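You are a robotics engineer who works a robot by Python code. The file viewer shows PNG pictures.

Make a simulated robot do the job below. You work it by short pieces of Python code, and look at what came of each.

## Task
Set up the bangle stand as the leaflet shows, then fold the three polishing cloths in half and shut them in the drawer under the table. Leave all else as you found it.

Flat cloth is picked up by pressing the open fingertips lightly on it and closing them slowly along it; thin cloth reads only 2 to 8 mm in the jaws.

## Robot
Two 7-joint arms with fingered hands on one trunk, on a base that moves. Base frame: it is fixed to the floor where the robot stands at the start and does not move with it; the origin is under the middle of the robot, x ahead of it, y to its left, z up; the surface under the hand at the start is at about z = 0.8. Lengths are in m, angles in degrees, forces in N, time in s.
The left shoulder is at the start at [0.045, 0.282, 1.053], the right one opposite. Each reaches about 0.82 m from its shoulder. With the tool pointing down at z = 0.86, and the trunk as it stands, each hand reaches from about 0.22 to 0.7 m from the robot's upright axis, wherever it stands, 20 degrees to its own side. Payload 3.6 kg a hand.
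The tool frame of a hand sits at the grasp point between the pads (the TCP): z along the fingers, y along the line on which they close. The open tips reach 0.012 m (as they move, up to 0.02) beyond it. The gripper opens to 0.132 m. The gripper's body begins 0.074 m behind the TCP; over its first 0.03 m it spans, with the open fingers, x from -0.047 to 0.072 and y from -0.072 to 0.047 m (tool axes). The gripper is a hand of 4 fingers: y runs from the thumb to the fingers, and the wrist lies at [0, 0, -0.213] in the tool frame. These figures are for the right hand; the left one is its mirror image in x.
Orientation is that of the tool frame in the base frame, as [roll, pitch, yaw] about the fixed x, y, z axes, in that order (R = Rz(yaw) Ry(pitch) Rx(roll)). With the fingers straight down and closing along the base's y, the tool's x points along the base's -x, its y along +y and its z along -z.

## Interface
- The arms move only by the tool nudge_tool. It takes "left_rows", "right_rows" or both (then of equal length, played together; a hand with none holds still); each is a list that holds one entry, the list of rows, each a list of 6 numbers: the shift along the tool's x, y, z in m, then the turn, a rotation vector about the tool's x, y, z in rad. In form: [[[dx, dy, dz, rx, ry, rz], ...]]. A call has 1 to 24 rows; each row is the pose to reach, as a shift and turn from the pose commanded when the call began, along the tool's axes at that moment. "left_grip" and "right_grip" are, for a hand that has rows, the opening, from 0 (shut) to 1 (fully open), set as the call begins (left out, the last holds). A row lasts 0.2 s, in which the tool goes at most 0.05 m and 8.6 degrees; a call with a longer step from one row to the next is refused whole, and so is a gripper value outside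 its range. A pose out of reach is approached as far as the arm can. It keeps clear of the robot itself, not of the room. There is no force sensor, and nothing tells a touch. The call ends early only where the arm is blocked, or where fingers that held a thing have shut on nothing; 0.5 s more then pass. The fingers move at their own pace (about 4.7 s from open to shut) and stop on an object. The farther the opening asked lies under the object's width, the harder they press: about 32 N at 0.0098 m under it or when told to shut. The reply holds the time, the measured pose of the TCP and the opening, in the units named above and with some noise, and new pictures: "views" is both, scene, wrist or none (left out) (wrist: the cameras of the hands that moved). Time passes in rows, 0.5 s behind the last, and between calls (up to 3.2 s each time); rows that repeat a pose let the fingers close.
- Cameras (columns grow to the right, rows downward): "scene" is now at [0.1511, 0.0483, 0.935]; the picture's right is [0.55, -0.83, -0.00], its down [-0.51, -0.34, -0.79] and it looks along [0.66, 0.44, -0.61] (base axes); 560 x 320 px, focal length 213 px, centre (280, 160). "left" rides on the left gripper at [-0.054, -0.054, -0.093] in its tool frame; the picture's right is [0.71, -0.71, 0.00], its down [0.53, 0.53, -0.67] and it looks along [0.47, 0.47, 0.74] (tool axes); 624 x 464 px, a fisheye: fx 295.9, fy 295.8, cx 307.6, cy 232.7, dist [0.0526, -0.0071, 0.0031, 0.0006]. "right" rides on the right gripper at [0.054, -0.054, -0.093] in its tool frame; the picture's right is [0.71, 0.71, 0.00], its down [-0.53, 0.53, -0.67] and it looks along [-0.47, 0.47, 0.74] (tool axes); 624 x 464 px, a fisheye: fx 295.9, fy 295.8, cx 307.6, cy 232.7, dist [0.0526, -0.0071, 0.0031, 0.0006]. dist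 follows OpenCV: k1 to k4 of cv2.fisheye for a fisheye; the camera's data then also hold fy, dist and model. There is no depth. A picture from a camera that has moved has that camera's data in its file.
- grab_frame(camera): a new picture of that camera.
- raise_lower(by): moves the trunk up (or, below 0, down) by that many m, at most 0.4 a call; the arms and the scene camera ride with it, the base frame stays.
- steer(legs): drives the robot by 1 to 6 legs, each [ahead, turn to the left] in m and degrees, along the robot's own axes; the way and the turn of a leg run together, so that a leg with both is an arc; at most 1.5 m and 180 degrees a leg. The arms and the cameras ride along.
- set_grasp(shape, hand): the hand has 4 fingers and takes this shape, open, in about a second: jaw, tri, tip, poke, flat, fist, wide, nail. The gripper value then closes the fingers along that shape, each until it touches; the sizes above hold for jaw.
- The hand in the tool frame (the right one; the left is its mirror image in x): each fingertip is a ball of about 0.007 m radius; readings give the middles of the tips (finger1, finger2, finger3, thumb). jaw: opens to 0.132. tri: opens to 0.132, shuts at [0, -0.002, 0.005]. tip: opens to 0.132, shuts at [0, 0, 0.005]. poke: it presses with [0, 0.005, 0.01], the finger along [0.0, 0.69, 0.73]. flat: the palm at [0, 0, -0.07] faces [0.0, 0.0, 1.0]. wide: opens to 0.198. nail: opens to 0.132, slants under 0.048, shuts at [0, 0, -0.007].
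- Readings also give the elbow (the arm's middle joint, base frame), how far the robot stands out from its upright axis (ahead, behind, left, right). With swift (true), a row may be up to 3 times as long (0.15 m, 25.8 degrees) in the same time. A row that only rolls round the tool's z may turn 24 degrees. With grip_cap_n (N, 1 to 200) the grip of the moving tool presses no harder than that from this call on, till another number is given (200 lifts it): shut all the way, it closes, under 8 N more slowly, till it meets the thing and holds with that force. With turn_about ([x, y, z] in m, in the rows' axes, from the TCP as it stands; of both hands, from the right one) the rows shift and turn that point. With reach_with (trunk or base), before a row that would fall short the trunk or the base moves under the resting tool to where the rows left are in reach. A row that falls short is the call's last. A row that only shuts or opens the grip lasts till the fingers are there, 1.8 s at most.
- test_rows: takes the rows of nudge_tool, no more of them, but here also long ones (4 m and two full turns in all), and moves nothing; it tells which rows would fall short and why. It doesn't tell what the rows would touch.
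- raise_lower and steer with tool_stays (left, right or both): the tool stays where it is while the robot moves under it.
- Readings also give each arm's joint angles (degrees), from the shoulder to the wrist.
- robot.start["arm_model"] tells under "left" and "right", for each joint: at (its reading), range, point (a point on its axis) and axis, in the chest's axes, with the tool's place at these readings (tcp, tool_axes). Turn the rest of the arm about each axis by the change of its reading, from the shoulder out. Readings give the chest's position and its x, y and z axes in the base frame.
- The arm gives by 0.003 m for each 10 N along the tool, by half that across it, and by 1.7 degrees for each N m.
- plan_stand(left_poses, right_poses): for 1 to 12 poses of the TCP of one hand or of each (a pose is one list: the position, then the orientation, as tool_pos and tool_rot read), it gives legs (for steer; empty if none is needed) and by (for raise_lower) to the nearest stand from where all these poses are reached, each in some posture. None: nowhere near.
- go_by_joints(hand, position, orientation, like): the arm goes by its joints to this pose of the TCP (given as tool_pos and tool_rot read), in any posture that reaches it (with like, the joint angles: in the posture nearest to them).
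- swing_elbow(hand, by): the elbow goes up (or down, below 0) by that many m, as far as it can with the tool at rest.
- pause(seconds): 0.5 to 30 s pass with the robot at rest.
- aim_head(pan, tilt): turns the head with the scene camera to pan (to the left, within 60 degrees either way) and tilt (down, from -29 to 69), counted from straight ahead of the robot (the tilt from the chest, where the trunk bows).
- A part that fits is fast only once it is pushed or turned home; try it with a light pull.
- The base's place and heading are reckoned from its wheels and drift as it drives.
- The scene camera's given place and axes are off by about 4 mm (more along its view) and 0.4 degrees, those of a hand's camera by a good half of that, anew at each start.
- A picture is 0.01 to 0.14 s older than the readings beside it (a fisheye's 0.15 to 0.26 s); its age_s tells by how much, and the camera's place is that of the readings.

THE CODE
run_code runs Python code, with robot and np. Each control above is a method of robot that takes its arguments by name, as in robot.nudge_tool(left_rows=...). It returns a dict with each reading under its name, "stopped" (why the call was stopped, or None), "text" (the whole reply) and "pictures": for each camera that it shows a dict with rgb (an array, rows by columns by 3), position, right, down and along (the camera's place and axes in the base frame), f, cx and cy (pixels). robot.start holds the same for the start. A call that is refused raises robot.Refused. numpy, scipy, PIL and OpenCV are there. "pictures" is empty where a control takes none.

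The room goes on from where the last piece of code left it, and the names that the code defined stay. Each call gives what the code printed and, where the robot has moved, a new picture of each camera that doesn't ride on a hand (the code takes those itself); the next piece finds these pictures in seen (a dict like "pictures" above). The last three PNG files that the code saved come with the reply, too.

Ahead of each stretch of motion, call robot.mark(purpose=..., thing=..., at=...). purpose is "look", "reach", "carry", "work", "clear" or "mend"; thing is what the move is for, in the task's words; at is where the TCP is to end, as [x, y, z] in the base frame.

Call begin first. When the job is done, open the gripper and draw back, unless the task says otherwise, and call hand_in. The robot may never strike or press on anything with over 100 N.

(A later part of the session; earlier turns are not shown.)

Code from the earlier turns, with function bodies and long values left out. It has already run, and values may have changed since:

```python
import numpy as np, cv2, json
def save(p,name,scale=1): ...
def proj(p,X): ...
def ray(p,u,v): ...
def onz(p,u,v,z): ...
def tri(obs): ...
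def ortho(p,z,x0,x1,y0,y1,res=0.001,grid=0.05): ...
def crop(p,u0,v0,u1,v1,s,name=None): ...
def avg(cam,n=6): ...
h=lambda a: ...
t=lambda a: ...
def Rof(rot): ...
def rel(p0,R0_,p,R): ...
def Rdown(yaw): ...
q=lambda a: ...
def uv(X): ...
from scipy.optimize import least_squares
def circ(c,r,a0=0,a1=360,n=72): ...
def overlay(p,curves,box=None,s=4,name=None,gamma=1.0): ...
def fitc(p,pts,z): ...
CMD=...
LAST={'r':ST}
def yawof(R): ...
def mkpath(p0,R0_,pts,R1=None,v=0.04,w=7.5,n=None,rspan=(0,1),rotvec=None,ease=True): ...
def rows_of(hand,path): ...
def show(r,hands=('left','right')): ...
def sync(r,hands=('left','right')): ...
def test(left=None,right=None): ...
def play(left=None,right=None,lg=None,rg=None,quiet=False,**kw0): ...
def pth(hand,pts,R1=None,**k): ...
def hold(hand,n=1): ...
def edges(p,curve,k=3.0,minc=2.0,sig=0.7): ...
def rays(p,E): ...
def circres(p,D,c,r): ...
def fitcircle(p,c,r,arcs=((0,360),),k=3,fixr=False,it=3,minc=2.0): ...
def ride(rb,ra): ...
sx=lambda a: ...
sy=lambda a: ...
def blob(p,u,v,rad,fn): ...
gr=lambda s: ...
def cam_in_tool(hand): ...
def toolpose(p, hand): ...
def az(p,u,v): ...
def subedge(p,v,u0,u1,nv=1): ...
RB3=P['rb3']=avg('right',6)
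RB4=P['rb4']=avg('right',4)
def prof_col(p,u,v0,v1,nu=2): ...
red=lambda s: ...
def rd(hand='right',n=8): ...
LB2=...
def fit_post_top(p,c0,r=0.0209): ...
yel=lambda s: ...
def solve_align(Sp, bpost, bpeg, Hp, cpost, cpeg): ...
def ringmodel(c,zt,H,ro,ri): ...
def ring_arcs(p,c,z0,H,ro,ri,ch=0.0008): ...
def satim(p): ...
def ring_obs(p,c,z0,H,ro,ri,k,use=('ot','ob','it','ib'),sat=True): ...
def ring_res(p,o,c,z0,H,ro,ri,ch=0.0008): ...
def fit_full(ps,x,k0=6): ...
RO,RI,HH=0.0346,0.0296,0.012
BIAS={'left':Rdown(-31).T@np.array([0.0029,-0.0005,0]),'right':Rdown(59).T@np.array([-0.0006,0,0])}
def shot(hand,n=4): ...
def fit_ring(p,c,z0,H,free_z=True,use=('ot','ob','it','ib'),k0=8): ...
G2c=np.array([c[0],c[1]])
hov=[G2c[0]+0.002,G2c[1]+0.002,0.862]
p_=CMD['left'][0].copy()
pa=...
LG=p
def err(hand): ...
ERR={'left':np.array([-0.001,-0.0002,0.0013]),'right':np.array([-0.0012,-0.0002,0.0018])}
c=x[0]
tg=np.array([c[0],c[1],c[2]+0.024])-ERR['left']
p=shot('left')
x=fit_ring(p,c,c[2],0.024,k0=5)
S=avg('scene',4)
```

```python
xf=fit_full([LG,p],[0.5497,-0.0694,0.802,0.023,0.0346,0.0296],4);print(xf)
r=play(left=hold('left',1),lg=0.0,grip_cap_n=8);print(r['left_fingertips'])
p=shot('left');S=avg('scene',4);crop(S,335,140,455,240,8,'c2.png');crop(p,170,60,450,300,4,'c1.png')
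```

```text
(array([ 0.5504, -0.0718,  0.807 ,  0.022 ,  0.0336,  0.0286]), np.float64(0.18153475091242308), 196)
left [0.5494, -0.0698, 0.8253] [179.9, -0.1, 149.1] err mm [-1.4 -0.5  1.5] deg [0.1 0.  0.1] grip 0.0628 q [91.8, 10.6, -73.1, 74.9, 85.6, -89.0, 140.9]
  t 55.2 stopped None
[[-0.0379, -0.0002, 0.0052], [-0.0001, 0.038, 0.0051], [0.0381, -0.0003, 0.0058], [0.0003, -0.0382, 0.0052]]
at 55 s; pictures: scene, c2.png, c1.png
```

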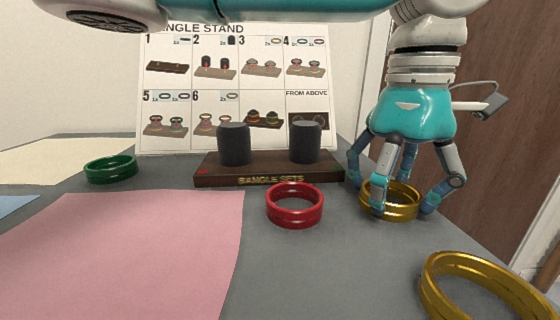

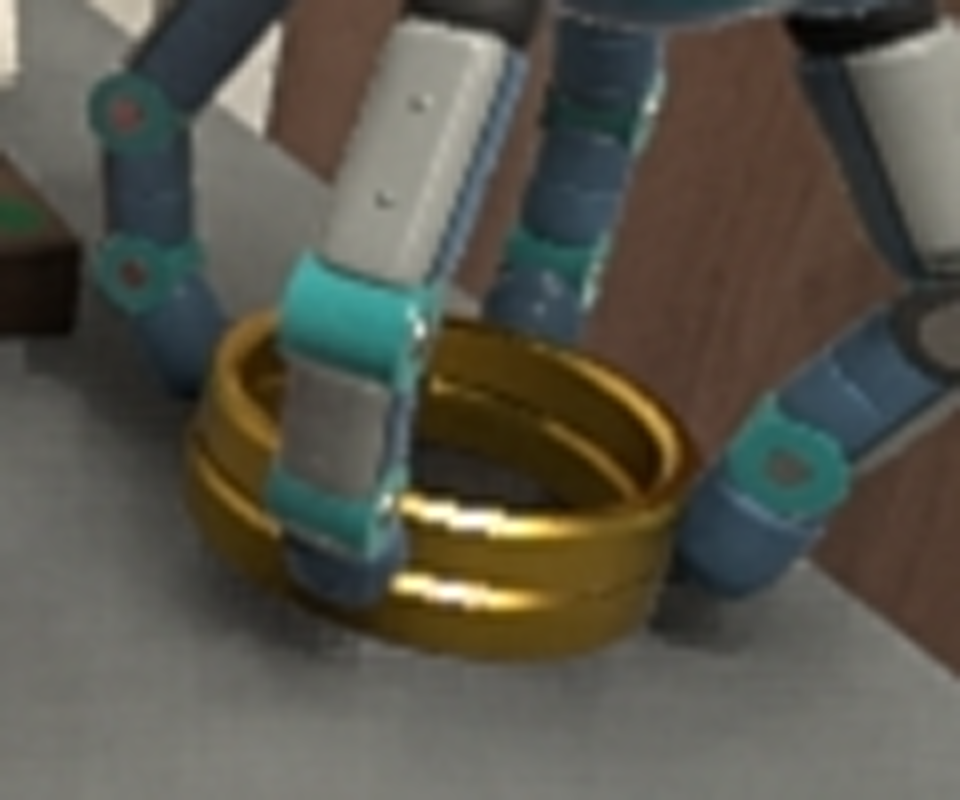

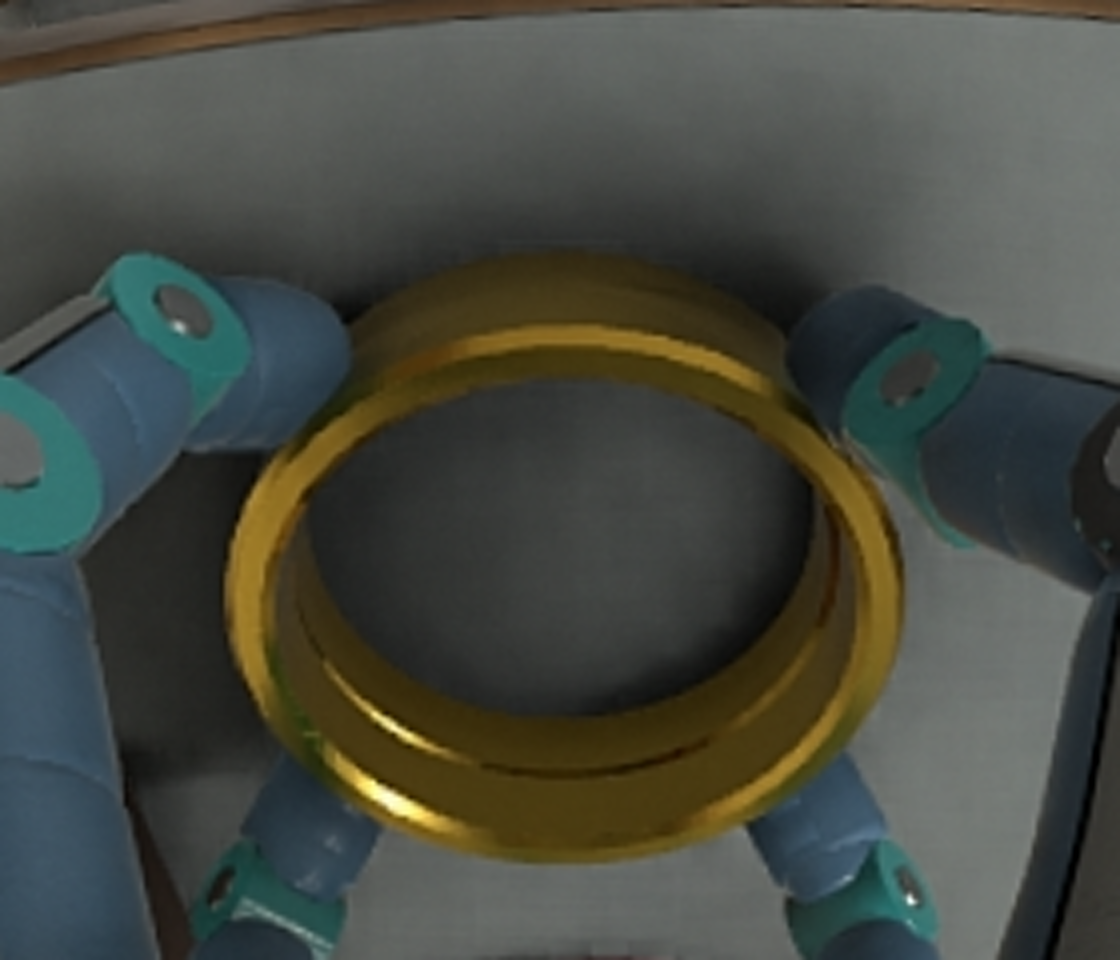

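```python
RO,RI,HH=0.0343,0.0293,0.0113
robot.mark(purpose="carry",thing="gold bangle",at=[0.603,0.161,0.905])
p_=CMD['left'][0].copy()
r=play(left=pth('left',[[p_[0],p_[1]+0.001,0.845],[p_[0]+0.002,p_[1]+0.02,0.875]],v=0.02))
p=shot('left');S=avg('scene',4);crop(S,315,100,455,240,6,'c2.png');crop(p,170,20,450,300,3,'c1.png')
```

```text
left [0.5512, -0.0494, 0.8763] [180.0, -0.1, 149.0] err mm [-1.6 -0.1  1.3] deg [0.1 0.1 0. ] grip 0.0628 q [94.6, 15.5, -69.0, 79.5, 89.0, -93.8, 141.5]
  t 56.7 stopped None
at 57 s; pictures: scene, c2.png, c1.png
```

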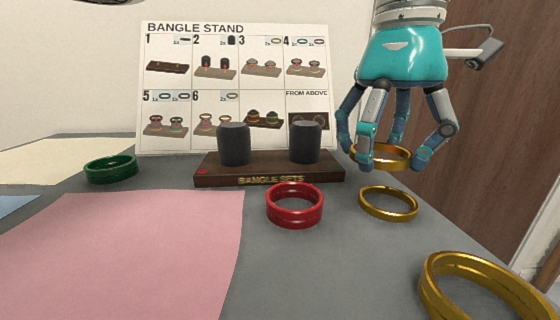

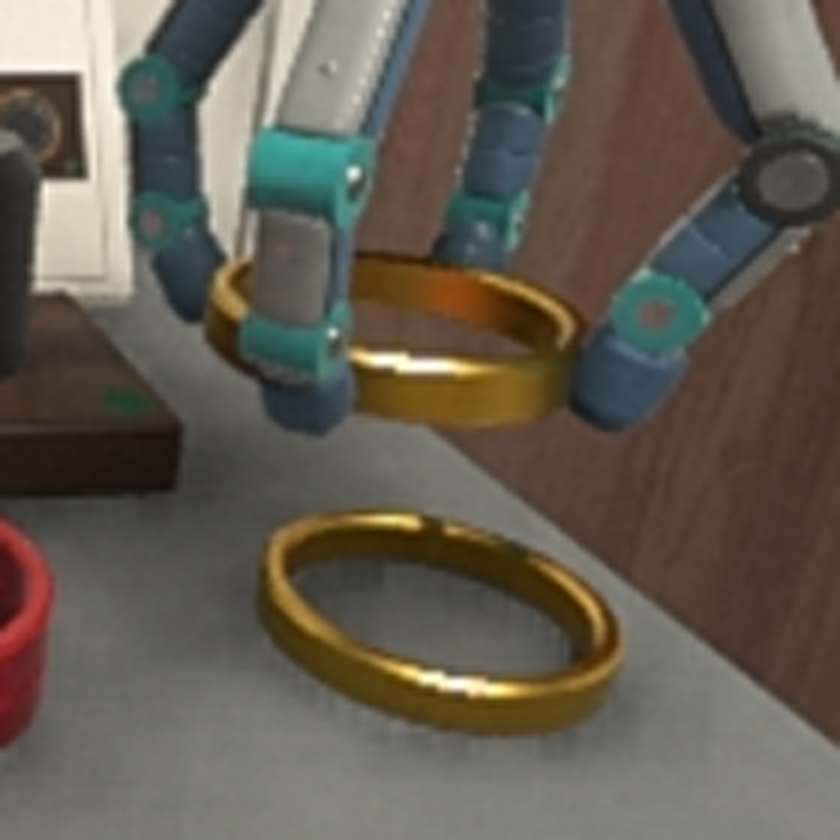

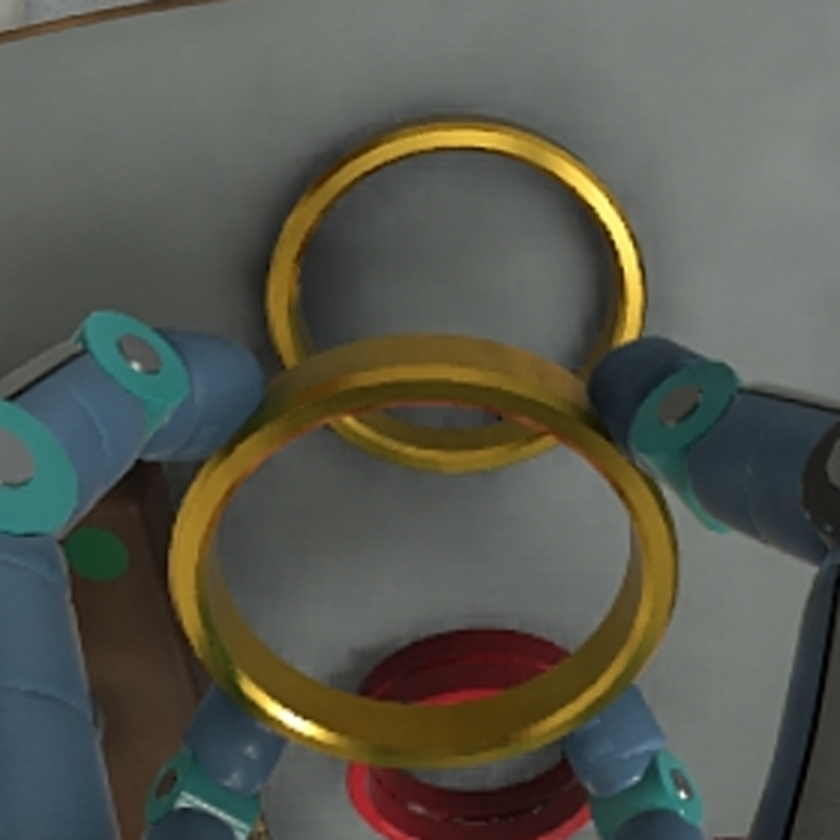

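```python
PL=np.array([0.602,0.161]);
hv=np.array([PL[0],PL[1],0.905])-ERR['left']
pa=pth('left',[[0.562,0.02,0.908],[0.587,0.115,0.914],hv],v=0.035)
pr=pth('right',[[0.43,-0.16,0.895],[0.4205,-0.102,0.858]],Rdown(59),n=len(pa))
print(len(pa))
if test(pa,pr):
    r=play(pa,pr)
    p=shot('left');tp=p['tcp']
    xr=fit_ring(p,tp[:2],tp[2]-0.011,HH,k0=6);print('ring',xr,xr[0]-tp)
    ct=fit_post_top(p,[PL[0],PL[1],0.886]);print('post',ct)
    overlay(p,ringmodel(xr[0][:2],xr[0][2],HH,RO,RI)+[circ(ct[0],0.0209)],(170,60,450,300),4,'c1.png',0.7);LH=p
    q_=shot('right');x=fit_ring(q_,[0.419,-0.102],0.7975,2*HH);print('gold1',x,q_['tcp']);xg1=x[0]
    overlay(q_,ringmodel(x[0][:2],x[0][2],2*HH,RO,RI),None,1.5,'c2.png')
```

```text
10
left [0.6017, 0.1611, 0.9044] [-180.0, 0.1, 149.0] err mm [-1.3 -0.1  0.7] deg [-0.1 -0.1  0. ] grip 0.0628 q [86.3, 48.0, -63.6, 96.1, 92.6, -97.2, 125.0]
right [0.419, -0.1019, 0.8602] [180.0, 0.0, -120.9] err mm [-1.5  0.1  2.2] deg [0.  0.  0.1] grip 0.0897 q [84.0, 42.6, -67.3, 131.5, 90.4, -93.2, -43.6]
  t 59.0 stopped None
ring (array([0.6025, 0.1606, 0.8956]), 0.23, 95) [ 0.0008 -0.0007 -0.0093]
post (array([0.6041, 0.1541, 0.8943]), np.float64(0.022565155549491574), np.float64(0.3831636735414732), 90)
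gold1 (array([ 0.4164, -0.0978,  0.7987]), 0.09, 100) [ 0.4193 -0.1014  0.8604]
at 59 s; pictures: scene, c1.png, c2.png
```

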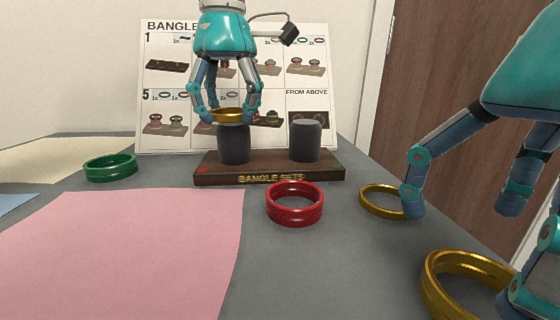

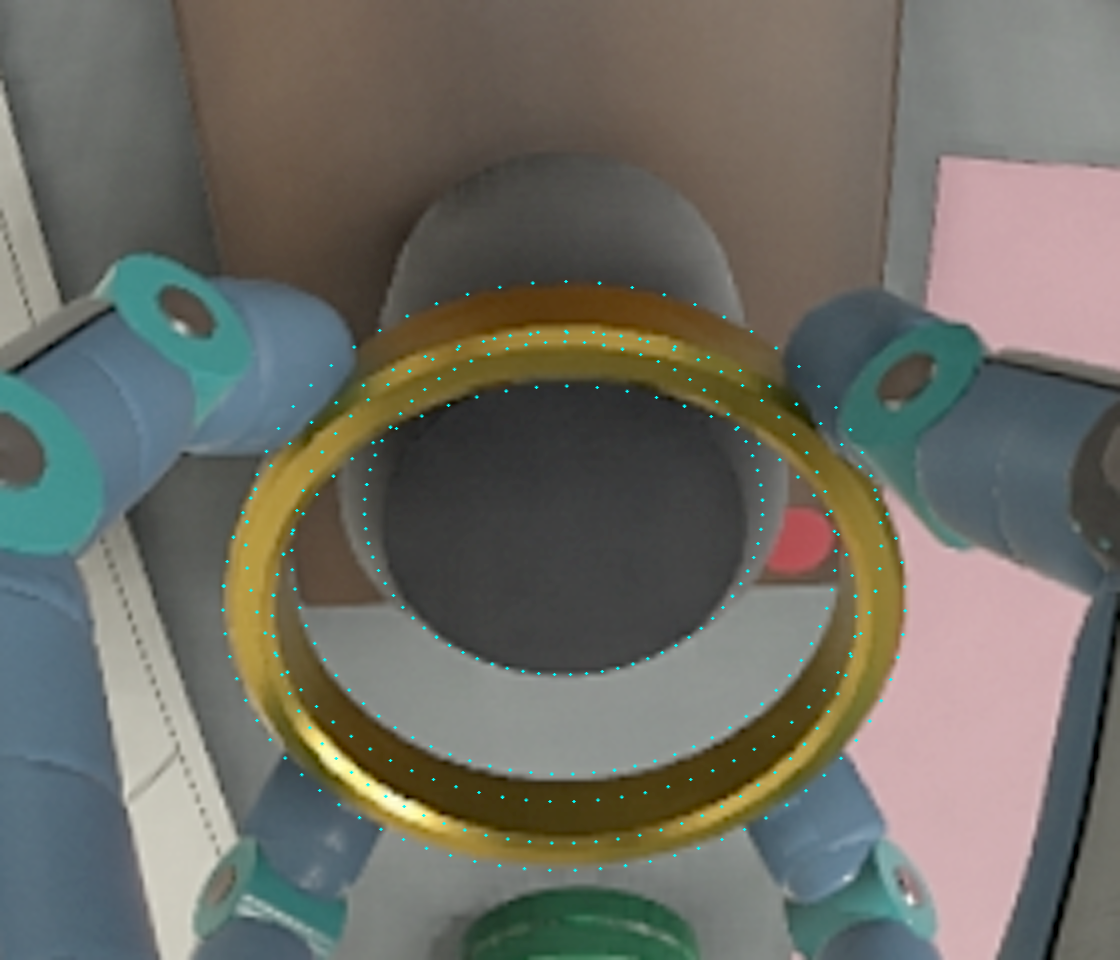

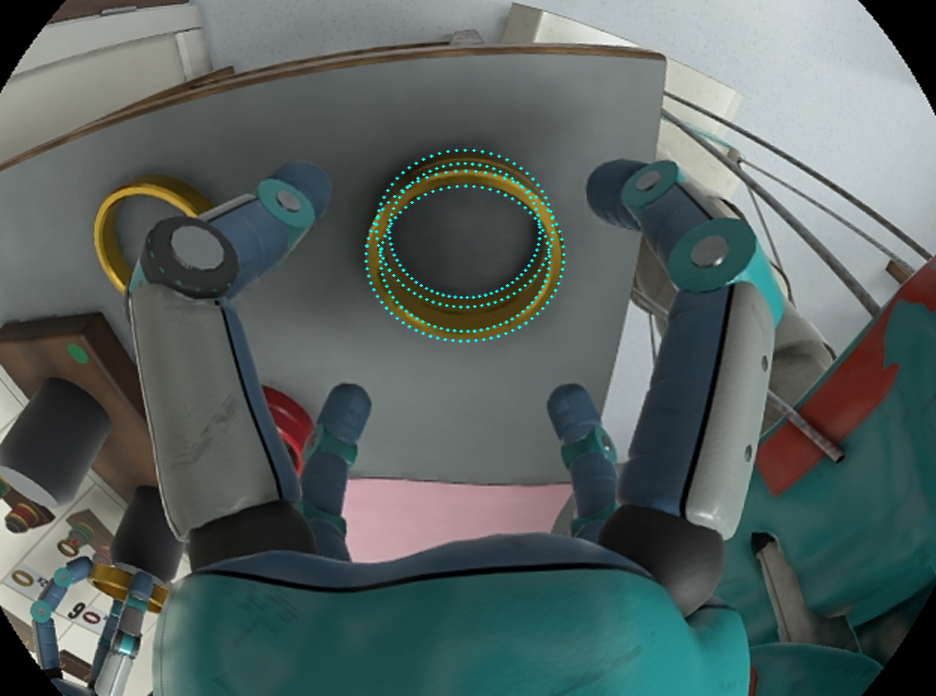

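```python
def post_far(p,c0,z=None):
    a=np.degrees(np.arctan2(*(p['position'][:2]-np.array(c0[:2]))[::-1]))
    arcs=((a+80,a+280),)
    c,r_,e,n,D=fitcircle(p,c0,0.0209,arcs=arcs,k=6,fixr=True);c,r_,e,n,D=fitcircle(p,c,0.0209,arcs=arcs,k=2.5)
    return p['position']+(c-p['position'])*0.0209/r_,c,round(r_,4),round(e,2),n
ct=post_far(LH,[PL[0],PL[1],0.886]);print(ct)
d=ct[0][:2]-xr[0][:2];print('shift',d)
assert np.linalg.norm(d)<0.004
p_=CMD['left'][0].copy();p_[:2]+=d*0.7
zb=ct[0][2]-0.0615;print('board',zb)
tl=np.array([p_[0],p_[1],zb+0.012-ERR['left'][2]])
tr=np.array([xg1[0],xg1[1],xg1[2]+0.0225])-ERR['right']
pa=pth('left',[[p_[0],p_[1],0.893],tl],v=0.016)
pr=pth('right',[[tr[0],tr[1],0.843],tr],n=len(pa))
robot.mark(purpose="carry",thing="gold bangle",at=np.round(tl,4).tolist())
r=play(pa,pr,rg=0.083)
p=shot('left');crop(p,170,60,450,300,3,'c1.png')
q_=shot('right');x=fit_ring(q_,xg1,xg1[2],2*HH,k0=5);print('gold1',x,q_['tcp']);crop(q_,170,60,450,300,3,'c2.png')
S=avg('scene',4);crop(S,180,100,355,195,7,'c3.png')
```

```text
(array([0.6024, 0.1606, 0.8868]), array([0.6022, 0.1611, 0.886 ]), np.float64(0.021), np.float64(0.05), 50)
shift [-0.0001  0.    ]
board 0.8252776024247205
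left [0.6017, 0.1607, 0.8384] [179.8, 0.1, 149.0] err mm [-1.2 -0.5  2.4] deg [ 0.1 -0.2  0. ] grip 0.0628 q [80.9, 46.5, -67.8, 96.7, 86.8, -91.0, 125.1]
right [0.4156, -0.098, 0.8222] [180.0, 0.0, -120.9] err mm [-2.  -0.4  2.8] deg [0.  0.  0.1] grip 0.0823 q [80.4, 40.5, -71.8, 131.2, 83.6, -91.3, -43.0]
  t 60.9 stopped None
gold1 (array([ 0.4161, -0.0992,  0.7997]), 0.12, 100) [ 0.4157 -0.0974  0.8223]
at 61 s; pictures: scene, c1.png, c2.png, c3.png
```

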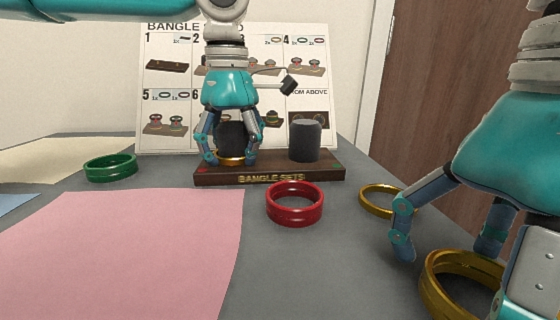

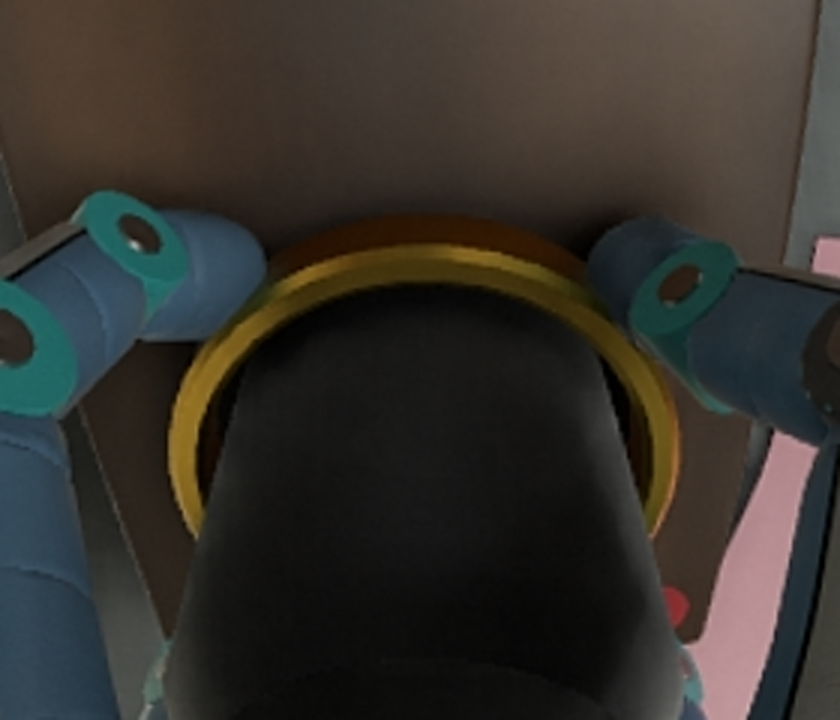

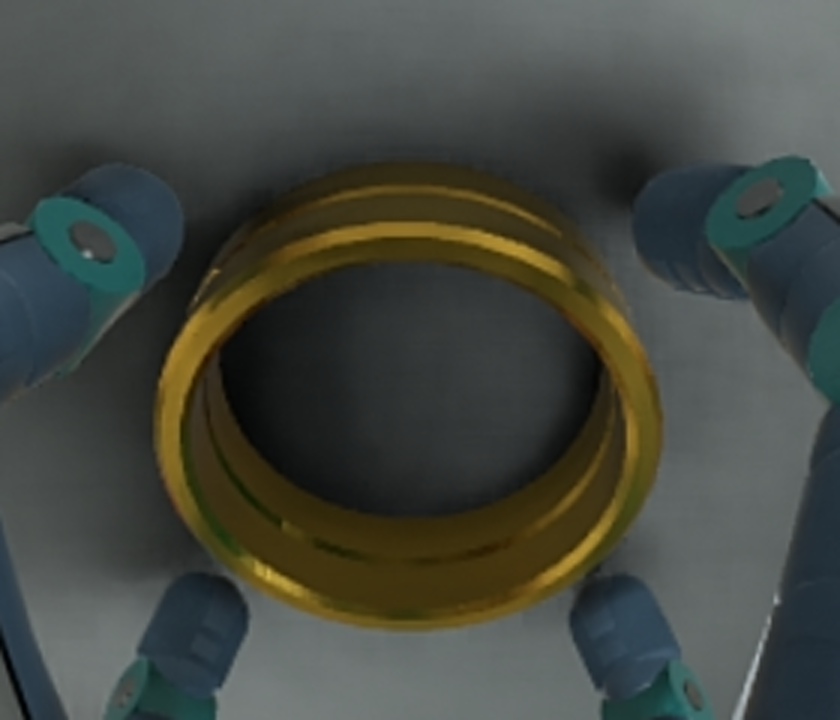

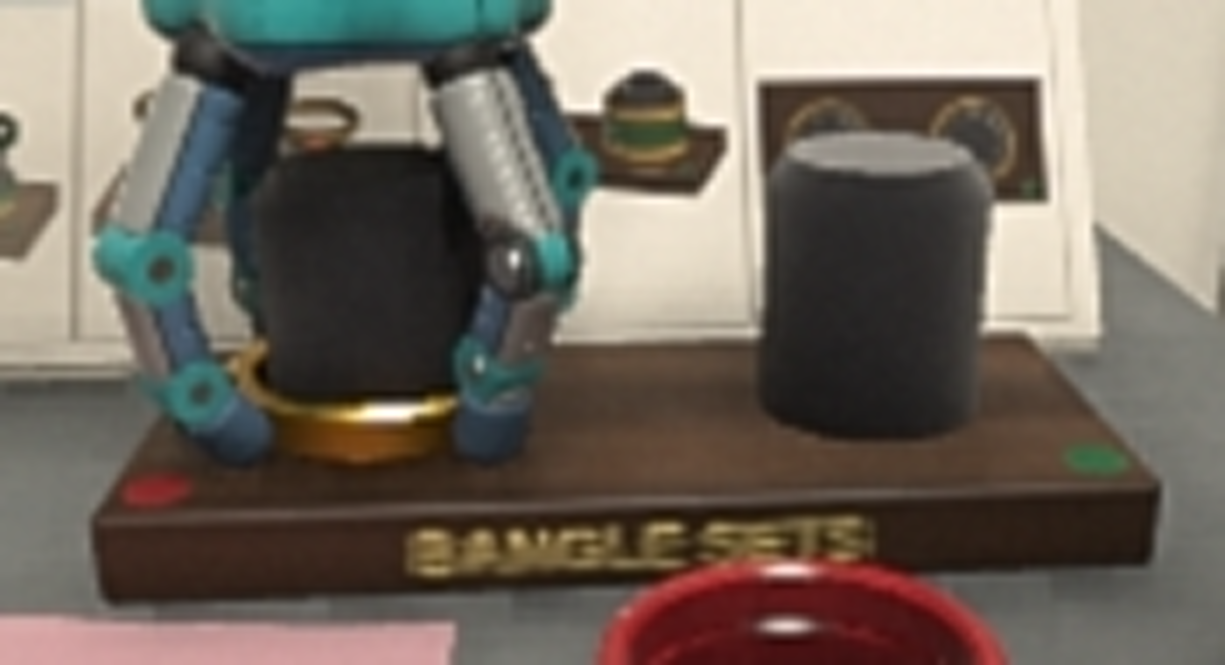

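```python
q_=dict(LB2);q_['position']=q_['position']+Rdown(-31)@BIAS['left']
xgr=fit_ring(q_,[0.548,0.355],0.8035,2*HH);print(xgr)
GR=xgr[0]
robot.mark(purpose="reach",thing="gold bangle",at=np.round(CMD['right'][0],4).tolist())
p_=CMD['left'][0].copy()
r=play(pth('left',[p_+[0,0,0.0015]],n=2),hold('right',2),lg=0.088,rg=0.0,grip_cap_n=8);print(r['right_fingertips'])
PR=np.array([0.6340,0.0497])
q0=CMD['right'][0].copy()
pr=pth('right',[q0+[0,0,0.025],[0.47,-0.07,0.895],[0.58,0.01,0.908],np.array([PR[0],PR[1],0.902])-ERR['right']],v=0.035)
pa=pth('left',[[p_[0],p_[1],0.89],[0.595,0.19,0.912],[0.565,0.305,0.895],[GR[0]+0.001,GR[1],0.861]],n=len(pr))
print(len(pr),test(pa,pr))
```

```text
(array([0.5487, 0.3536, 0.8065]), 0.2, 82)
left [0.6012, 0.1613, 0.8387] [179.9, 0.0, 149.1] err mm [-1.7  0.1  1.2] deg [ 0.1 -0.1  0.1] grip 0.0702 q [80.9, 46.7, -67.8, 96.8, 87.0, -91.0, 125.1]
right [0.4159, -0.0982, 0.8223] [180.0, 0.0, -120.9] err mm [-1.7 -0.6  2.9] deg [0.  0.  0.1] grip 0.0632 q [80.4, 40.5, -71.8, 131.2, 83.6, -91.3, -43.0]
  t 62.8 stopped None
[[0.0381, -0.0003, 0.0045], [-0.0005, 0.0388, 0.0048], [-0.0384, 0.0006, 0.0047], [0.0002, -0.0388, 0.0051]]
12 True
at 63 s; pictures: scene
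```

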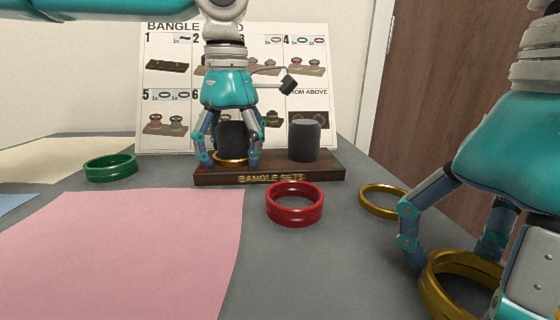

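```python
robot.mark(purpose="carry",thing="gold bangle",at=[0.634,0.05,0.902])
r=play(pa,pr)
def check_over(hand,PP,ztop,name):
    p=shot(hand);tp=p['tcp']
    xr=fit_ring(p,tp[:2],tp[2]-0.011,HH,k0=6)
    ct=post_far(p,[PP[0],PP[1],ztop]);d=ct[0][:2]-xr[0][:2]
    print(hand,'ring',xr,'rel',xr[0]-tp,'post',ct,'shift',d)
    overlay(p,ringmodel(xr[0][:2],xr[0][2],HH,RO,RI)+[circ(ct[0],0.0209)],(170,60,450,300),3,name,0.7)
    return d,ct[0],xr[0]-tp
def check_stack(hand,c,n,name):
    p=shot(hand);x=fit_ring(p,c,c[2],n*HH);print(hand,'stack',x,'tcp',p['tcp'])
    overlay(p,ringmodel(x[0][:2],x[0][2],n*HH,RO,RI),(120,30,500,330),2.5,name,0.8);return x[0]
dR,ctR,relR=check_over('right',PR,0.8805,'c1.png')
GR=check_stack('left',GR,2,'c2.png')
```

```text
left [0.5485, 0.3535, 0.8623] [179.8, 0.2, 149.0] err mm [-1.2 -0.1  1.3] deg [ 0.1 -0.3  0. ] grip 0.0885 q [68.6, 80.2, -60.2, 112.6, 93.3, -87.6, 107.0]
right [0.634, 0.049, 0.902] [180.0, 0.0, -120.9] err mm [-1.2 -0.9  1.8] deg [0.  0.  0.1] grip 0.0632 q [99.7, 9.7, -67.8, 52.7, 89.4, -95.2, -86.4]
  t 65.9 stopped None
right ring (array([0.6339, 0.0486, 0.8922]), 0.28, 95) rel [-0.0001 -0.001  -0.0101] post (array([0.6343, 0.0507, 0.8814]), array([0.6341, 0.0513, 0.8805]), np.float64(0.0211), np.float64(0.07), 50) shift [0.0003 0.0021]
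left stack (array([0.5499, 0.3551, 0.8054]), 0.09, 99) tcp [0.5486 0.3536 0.8626]
at 66 s; pictures: scene, c1.png, c2.png
```

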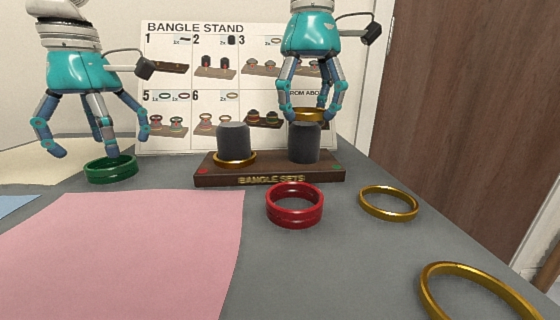

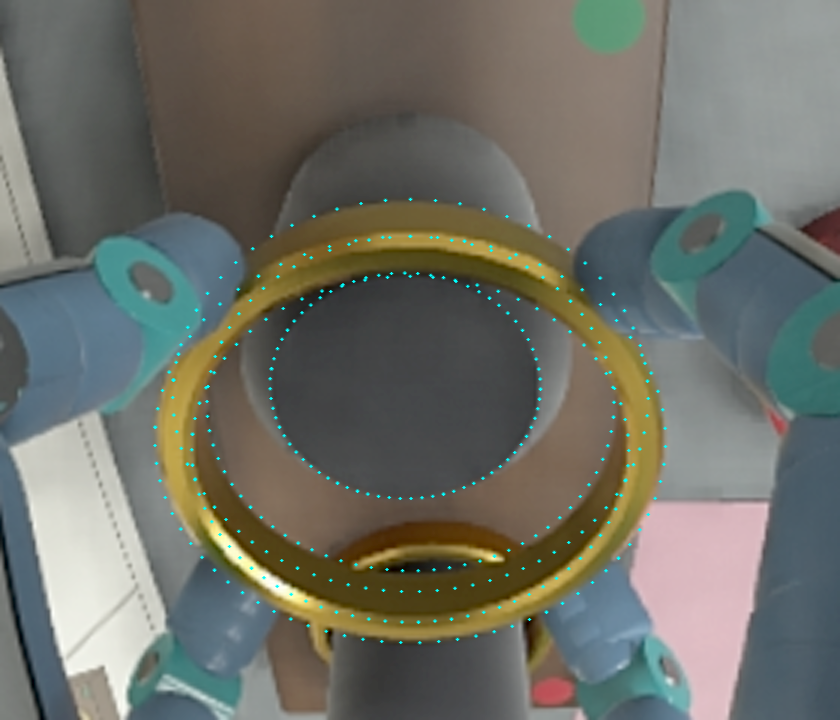

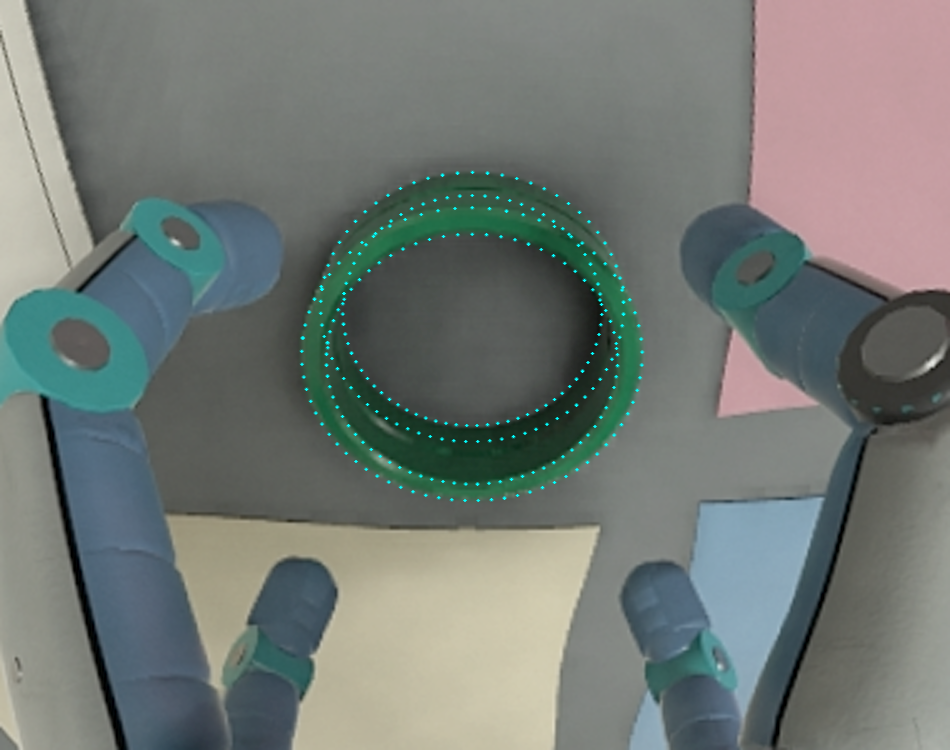

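```python
q0=CMD['right'][0].copy();q0[:2]+=dR*0.8
tr=np.array([q0[0],q0[1],ctR[2]-0.0615+0.013-ERR['right'][2]])
tl=np.array([GR[0],GR[1],GR[2]+0.0228])-ERR['left']
pr=pth('right',[[q0[0],q0[1],0.89],tr],v=0.016)
pa=pth('left',[[tl[0],tl[1],0.848],tl],n=len(pr))
robot.mark(purpose="carry",thing="gold bangle",at=np.round(tr,4).tolist())
r=play(pa,pr,lg=0.083)
p=shot('left');x=fit_ring(p,GR,GR[2],2*HH,k0=5);print('green',x,p['tcp'],p['tcp']-x[0])
assert abs(p['tcp'][2]-x[0][2]-0.0225)<0.0025 and err('right')[2]<0.005
robot.mark(purpose="reach",thing="green bangle",at=np.round(tl,4).tolist())
r=play(hold('left',2),pth('right',[tr+[0,0,0.001]],n=2),lg=0.0,rg=0.088,grip_cap_n=8);print(r['left_fingertips'])
S=avg('scene',4);crop(S,70,100,355,195,5,'c3.png')
```

```text
left [0.5494, 0.3553, 0.828] [179.8, 0.2, 149.0] err mm [-1.5 -0.   1.1] deg [ 0.1 -0.3  0. ] grip 0.0831 q [65.3, 78.9, -61.6, 112.2, 89.8, -84.4, 107.0]
right [0.6343, 0.0516, 0.8333] [-179.9, 0.0, -120.9] err mm [-1.2  0.   2.2] deg [-0.1 -0.1  0.1] grip 0.0632 q [94.5, 7.8, -72.4, 52.6, 87.2, -88.8, -86.2]
  t 67.6 stopped None
green (array([0.5497, 0.354 , 0.8044]), 0.09, 99) [0.5497 0.355  0.8284] [-0.     0.001  0.024]
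left [0.5494, 0.3553, 0.8279] [179.8, 0.1, 149.0] err mm [-1.5 -0.   1. ] deg [ 0.1 -0.2  0. ] grip 0.0628 q [65.3, 78.9, -61.6, 112.2, 89.8, -84.4, 107.0]
right [0.6342, 0.0513, 0.8338] [-179.9, 0.0, -120.9] err mm [-1.3 -0.3  1.7] deg [-0.1 -0.1  0.1] grip 0.0874 q [94.5, 7.9, -72.3, 52.7, 87.2, -88.9, -86.2]
  t 69.2 stopped None
[[-0.0377, -0.0004, 0.0046], [0.0, 0.04, 0.0051], [0.0386, -0.0002, 0.0049], [-0.0004, -0.0376, 0.0051]]
at 69 s; pictures: scene, c3.png
```

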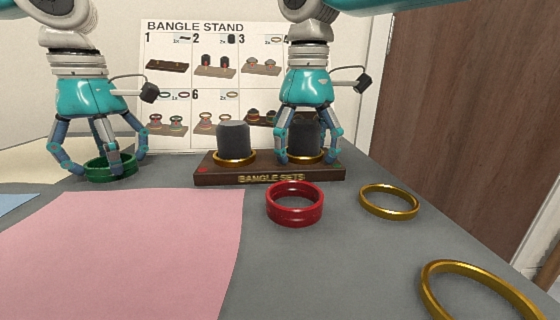

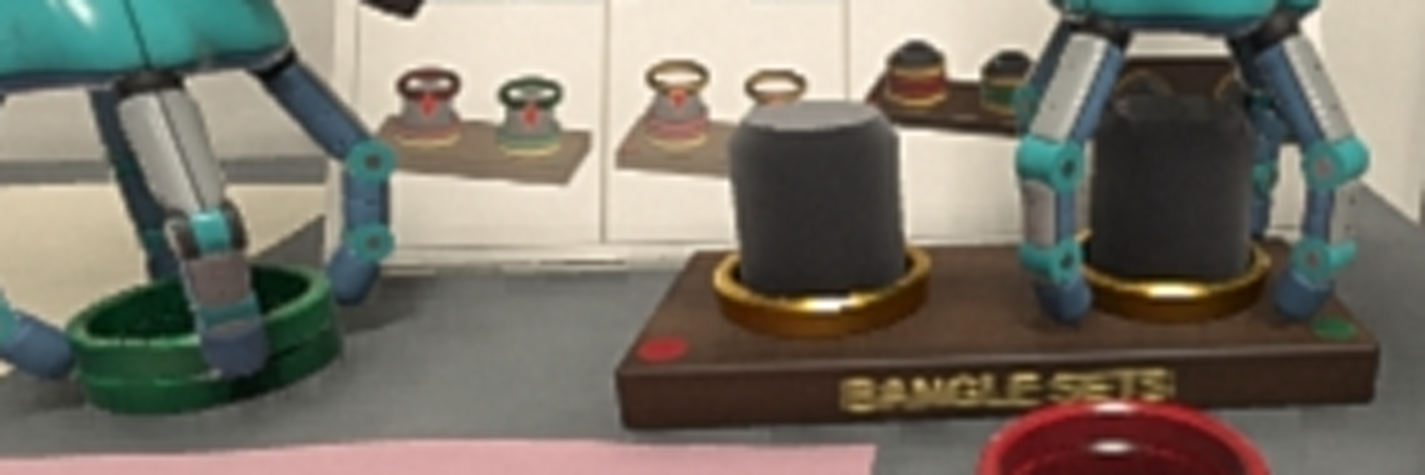

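```python
PRl=np.array([0.6345,0.0475])
q0=CMD['right'][0].copy();p_=CMD['left'][0].copy()
pa=pth('left',[p_+[0,0,0.022],[0.565,0.30,0.9],[0.60,0.17,0.917],[0.625,0.08,0.915],np.array([PRl[0],PRl[1],0.906])-ERR['left']],v=0.036)
pr=pth('right',[[q0[0],q0[1],0.885],[0.622,0.03,0.912],[0.55,-0.11,0.915],[0.46,-0.27,0.895]],n=len(pa))
print(len(pa),min(np.linalg.norm(a[0]-b[0]) for a,b in zip(pa,pr)))
robot.mark(purpose="carry",thing="green bangle",at=[0.6345,0.0475,0.906])
if test(pa,pr):
    r=play(pa,pr)
    dL,ctL,relL=check_over('left',PRl,0.886,'c1.png')
```

```text
13 0.29878854653874026
left [0.6347, 0.0481, 0.9052] [-179.9, -0.1, 149.0] err mm [-0.8  0.4  0.5] deg [-0.   0.1  0. ] grip 0.0628 q [93.3, 27.2, -66.7, 73.4, 90.1, -96.5, 123.9]
right [0.459, -0.2708, 0.8971] [180.0, -0.1, -121.0] err mm [-1.  -0.8  2.1] deg [-0.1  0.1 -0. ] grip 0.0874 q [73.7, 78.2, -56.7, 133.9, 98.9, -91.5, -76.2]
  t 72.3 stopped None
left ring (array([0.635 , 0.0473, 0.8935]), 0.3, 93) rel [ 0.0004 -0.0006 -0.012 ] post (array([0.6371, 0.0486, 0.8871]), array([0.6369, 0.0493, 0.886 ]), np.float64(0.0211), np.float64(0.06), 50) shift [0.002  0.0013]
at 72 s; pictures: scene, c1.png
```

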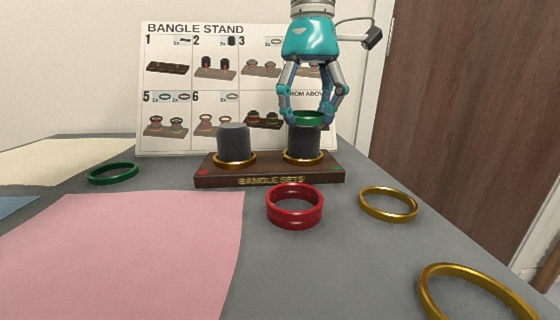

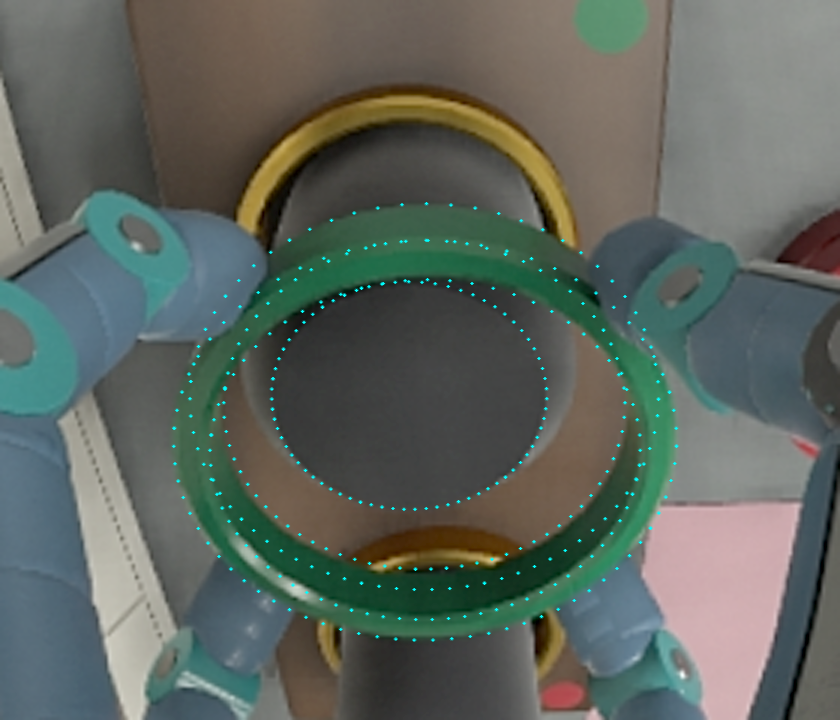

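```python
def place(hand,level,d,ct,rl,thing):
    assert np.linalg.norm(d)<0.006
    p_=CMD[hand][0].copy();p_[:2]+=d*0.9
    z=ct[2]-0.0615+level*HH+max(-rl[2]+0.0008,0.013 if level==0 else 0)-ERR[hand][2]
    tg=np.array([p_[0],p_[1],z]);robot.mark(purpose="carry",thing=thing,at=np.round(tg,4).tolist())
    r=play(**{hand:pth(hand,[[p_[0],p_[1],ct[2]+0.008],tg],v=0.016)})
    assert err(hand)[2]<0.006,'ring stuck'
    robot.mark(purpose="clear",thing=thing,at=np.round(tg,4).tolist())
    play(**{hand:hold(hand,1),hand[0]+'g':0.088},quiet=True)
    return tg
def leave_to(hand,c,via=None,zc=0.912):
    p_=CMD[hand][0].copy();hv=np.array([c[0],c[1],c[2]+0.055])-ERR[hand]
    dv=hv[:2]-p_[:2];Ld=np.linalg.norm(dv);dv/=Ld
    pts=[[p_[0],p_[1],0.888],[*(p_[:2]+dv*0.025),zc]]+(via or [[*(hv[:2]-dv*min(0.04,Ld*0.3)),0.893]])+[hv]
    return pth(hand,pts,v=0.035),hv
place('left',1,dL,ctL,relL,'green bangle');PRl=ctL[:2].copy()
RD=np.array([0.508,0.043,0.804])
pa,hv=leave_to('left',RD)
robot.mark(purpose="reach",thing="red bangle",at=np.round(hv,4).tolist())
if test(pa):
    play(left=pa);RD=check_stack('left',RD,2,'c2.png')
    S=avg('scene',4);crop(S,180,100,355,195,7,'c3.png')
```

```text
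left [0.6357, 0.0488, 0.8495] [-179.9, -0.1, 149.0] err mm [-1.6 -0.   1.1] deg [-0.   0.1  0. ] grip 0.0628 q [88.2, 25.9, -68.9, 73.7, 86.0, -92.1, 123.7]
  t 73.8 stopped None
left [0.5079, 0.0429, 0.8591] [179.8, 0.1, 149.1] err mm [-1.1 -0.3  1.4] deg [ 0.1 -0.2  0.1] grip 0.0862 q [87.3, 32.1, -69.1, 106.1, 88.3, -93.1, 150.1]
  t 77.1 stopped None
left stack (array([0.5104, 0.0455, 0.8022]), 0.08, 99) tcp [0.5079 0.0426 0.8595]
at 77 s; pictures: scene, c2.png, c3.png
```

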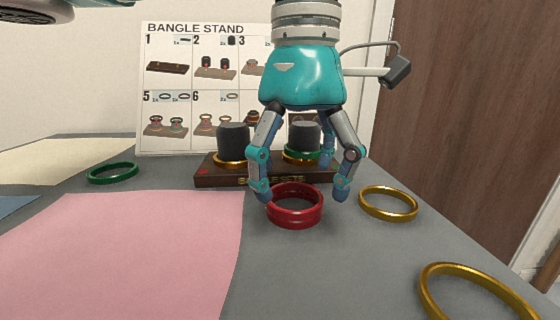

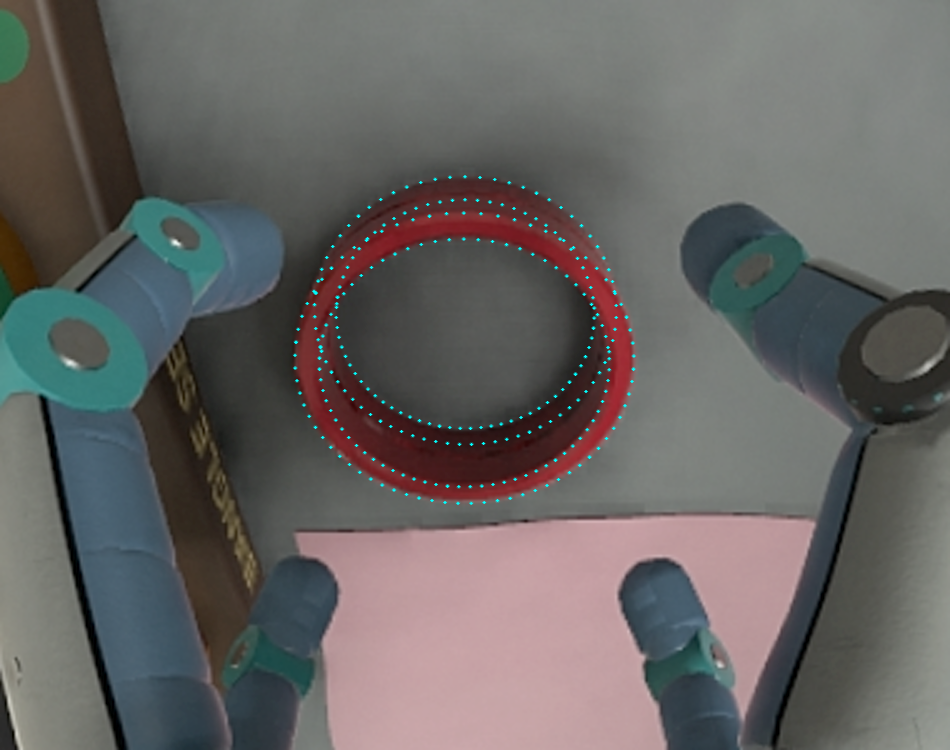

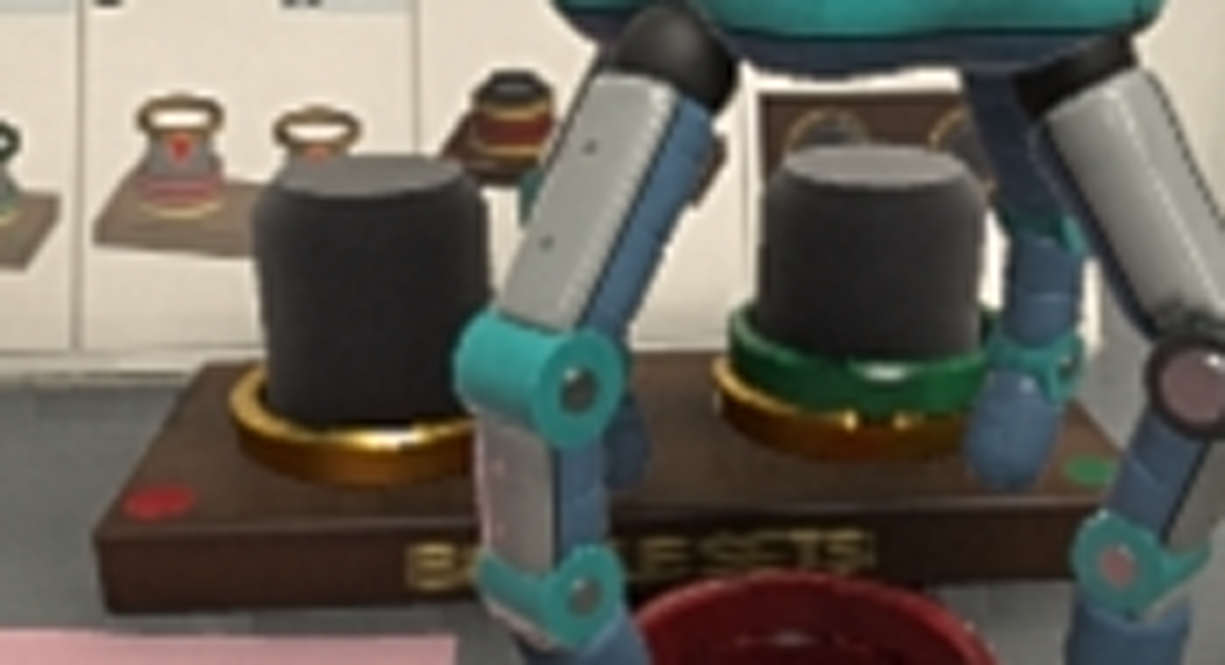

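```python
def pick(hand,c,n,thing):
    dz=0.0225 if n==2 else 0.0135
    tg=np.array([c[0],c[1],c[2]+dz])-ERR[hand]
    robot.mark(purpose="reach",thing=thing,at=np.round(tg,4).tolist())
    play(**{hand:pth(hand,[[tg[0],tg[1],tg[2]+0.018],tg],v=0.018),hand[0]+'g':0.083})
    p=shot(hand);x=fit_ring(p,c,c[2],n*HH,k0=5);print('at grasp',x,p['tcp']-x[0])
    assert abs(p['tcp'][2]-x[0][2]-dz)<0.003
    r=play(**{hand:hold(hand,1),hand[0]+'g':0.0},grip_cap_n=8);print(r[hand+'_fingertips'])
    assert 0.058<r[hand+'_grip_width']<0.068
    return x[0]
def carry_to(hand,PP,thing,via=None,ztop=0.886):
    p_=CMD[hand][0].copy();hv=np.array([PP[0],PP[1],ztop+0.02])-ERR[hand]
    dv=hv[:2]-p_[:2];Ld=np.linalg.norm(dv);dv/=Ld
    pts=[p_+[0,0,0.022]]+(via or [[*(p_[:2]+dv*min(0.03,Ld*0.2)),ztop+0.005],[*(hv[:2]-dv*0.06),ztop+0.026]])+[hv]
    robot.mark(purpose="carry",thing=thing,at=np.round(hv,4).tolist())
    pa=pth(hand,pts,v=0.036);assert test(**{hand:pa})
    play(**{hand:pa})
RD=pick('left',RD,2,'red bangle')
PL=np.array([0.6024,0.1606])
carry_to('left',PL,'red bangle')
dL,ctL,relL=check_over('left',PL,0.886,'c1.png')
```

```text
left [0.5102, 0.0455, 0.825] [179.8, 0.0, 149.0] err mm [-1.2 -0.2  1.6] deg [ 0.2 -0.1  0. ] grip 0.0823 q [84.0, 31.5, -71.7, 105.7, 84.4, -90.8, 149.2]
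  t 78.1 stopped None
at grasp (array([0.5137, 0.0454, 0.8026]), 0.15, 99) [-0.0034 -0.      0.0228]
left [0.5103, 0.0455, 0.825] [179.8, 0.0, 149.1] err mm [-1.1 -0.2  1.6] deg [ 0.2 -0.1  0.1] grip 0.0644 q [84.0, 31.5, -71.7, 105.7, 84.3, -90.7, 149.2]
  t 79.5 stopped None
[[-0.0402, 0.0, 0.0053], [-0.0001, 0.0402, 0.0044], [0.0377, 0.0007, 0.0049], [0.0009, -0.0381, 0.0051]]
left [0.6023, 0.1614, 0.9058] [-180.0, 0.1, 149.0] err mm [-1.1  0.6  1.1] deg [-0.1 -0.1  0. ] grip 0.0644 q [85.8, 47.7, -63.2, 95.8, 92.1, -97.4, 124.8]
  t 81.8 stopped None
left ring (array([0.6042, 0.1606, 0.8966]), 0.22, 98) rel [ 0.0015 -0.0006 -0.0095] post (array([0.6039, 0.1614, 0.8867]), array([0.6038, 0.1618, 0.886 ]), np.float64(0.021), np.float64(0.08), 50) shift [-0.0003  0.0008]
at 82 s; pictures: scene, c1.png
```

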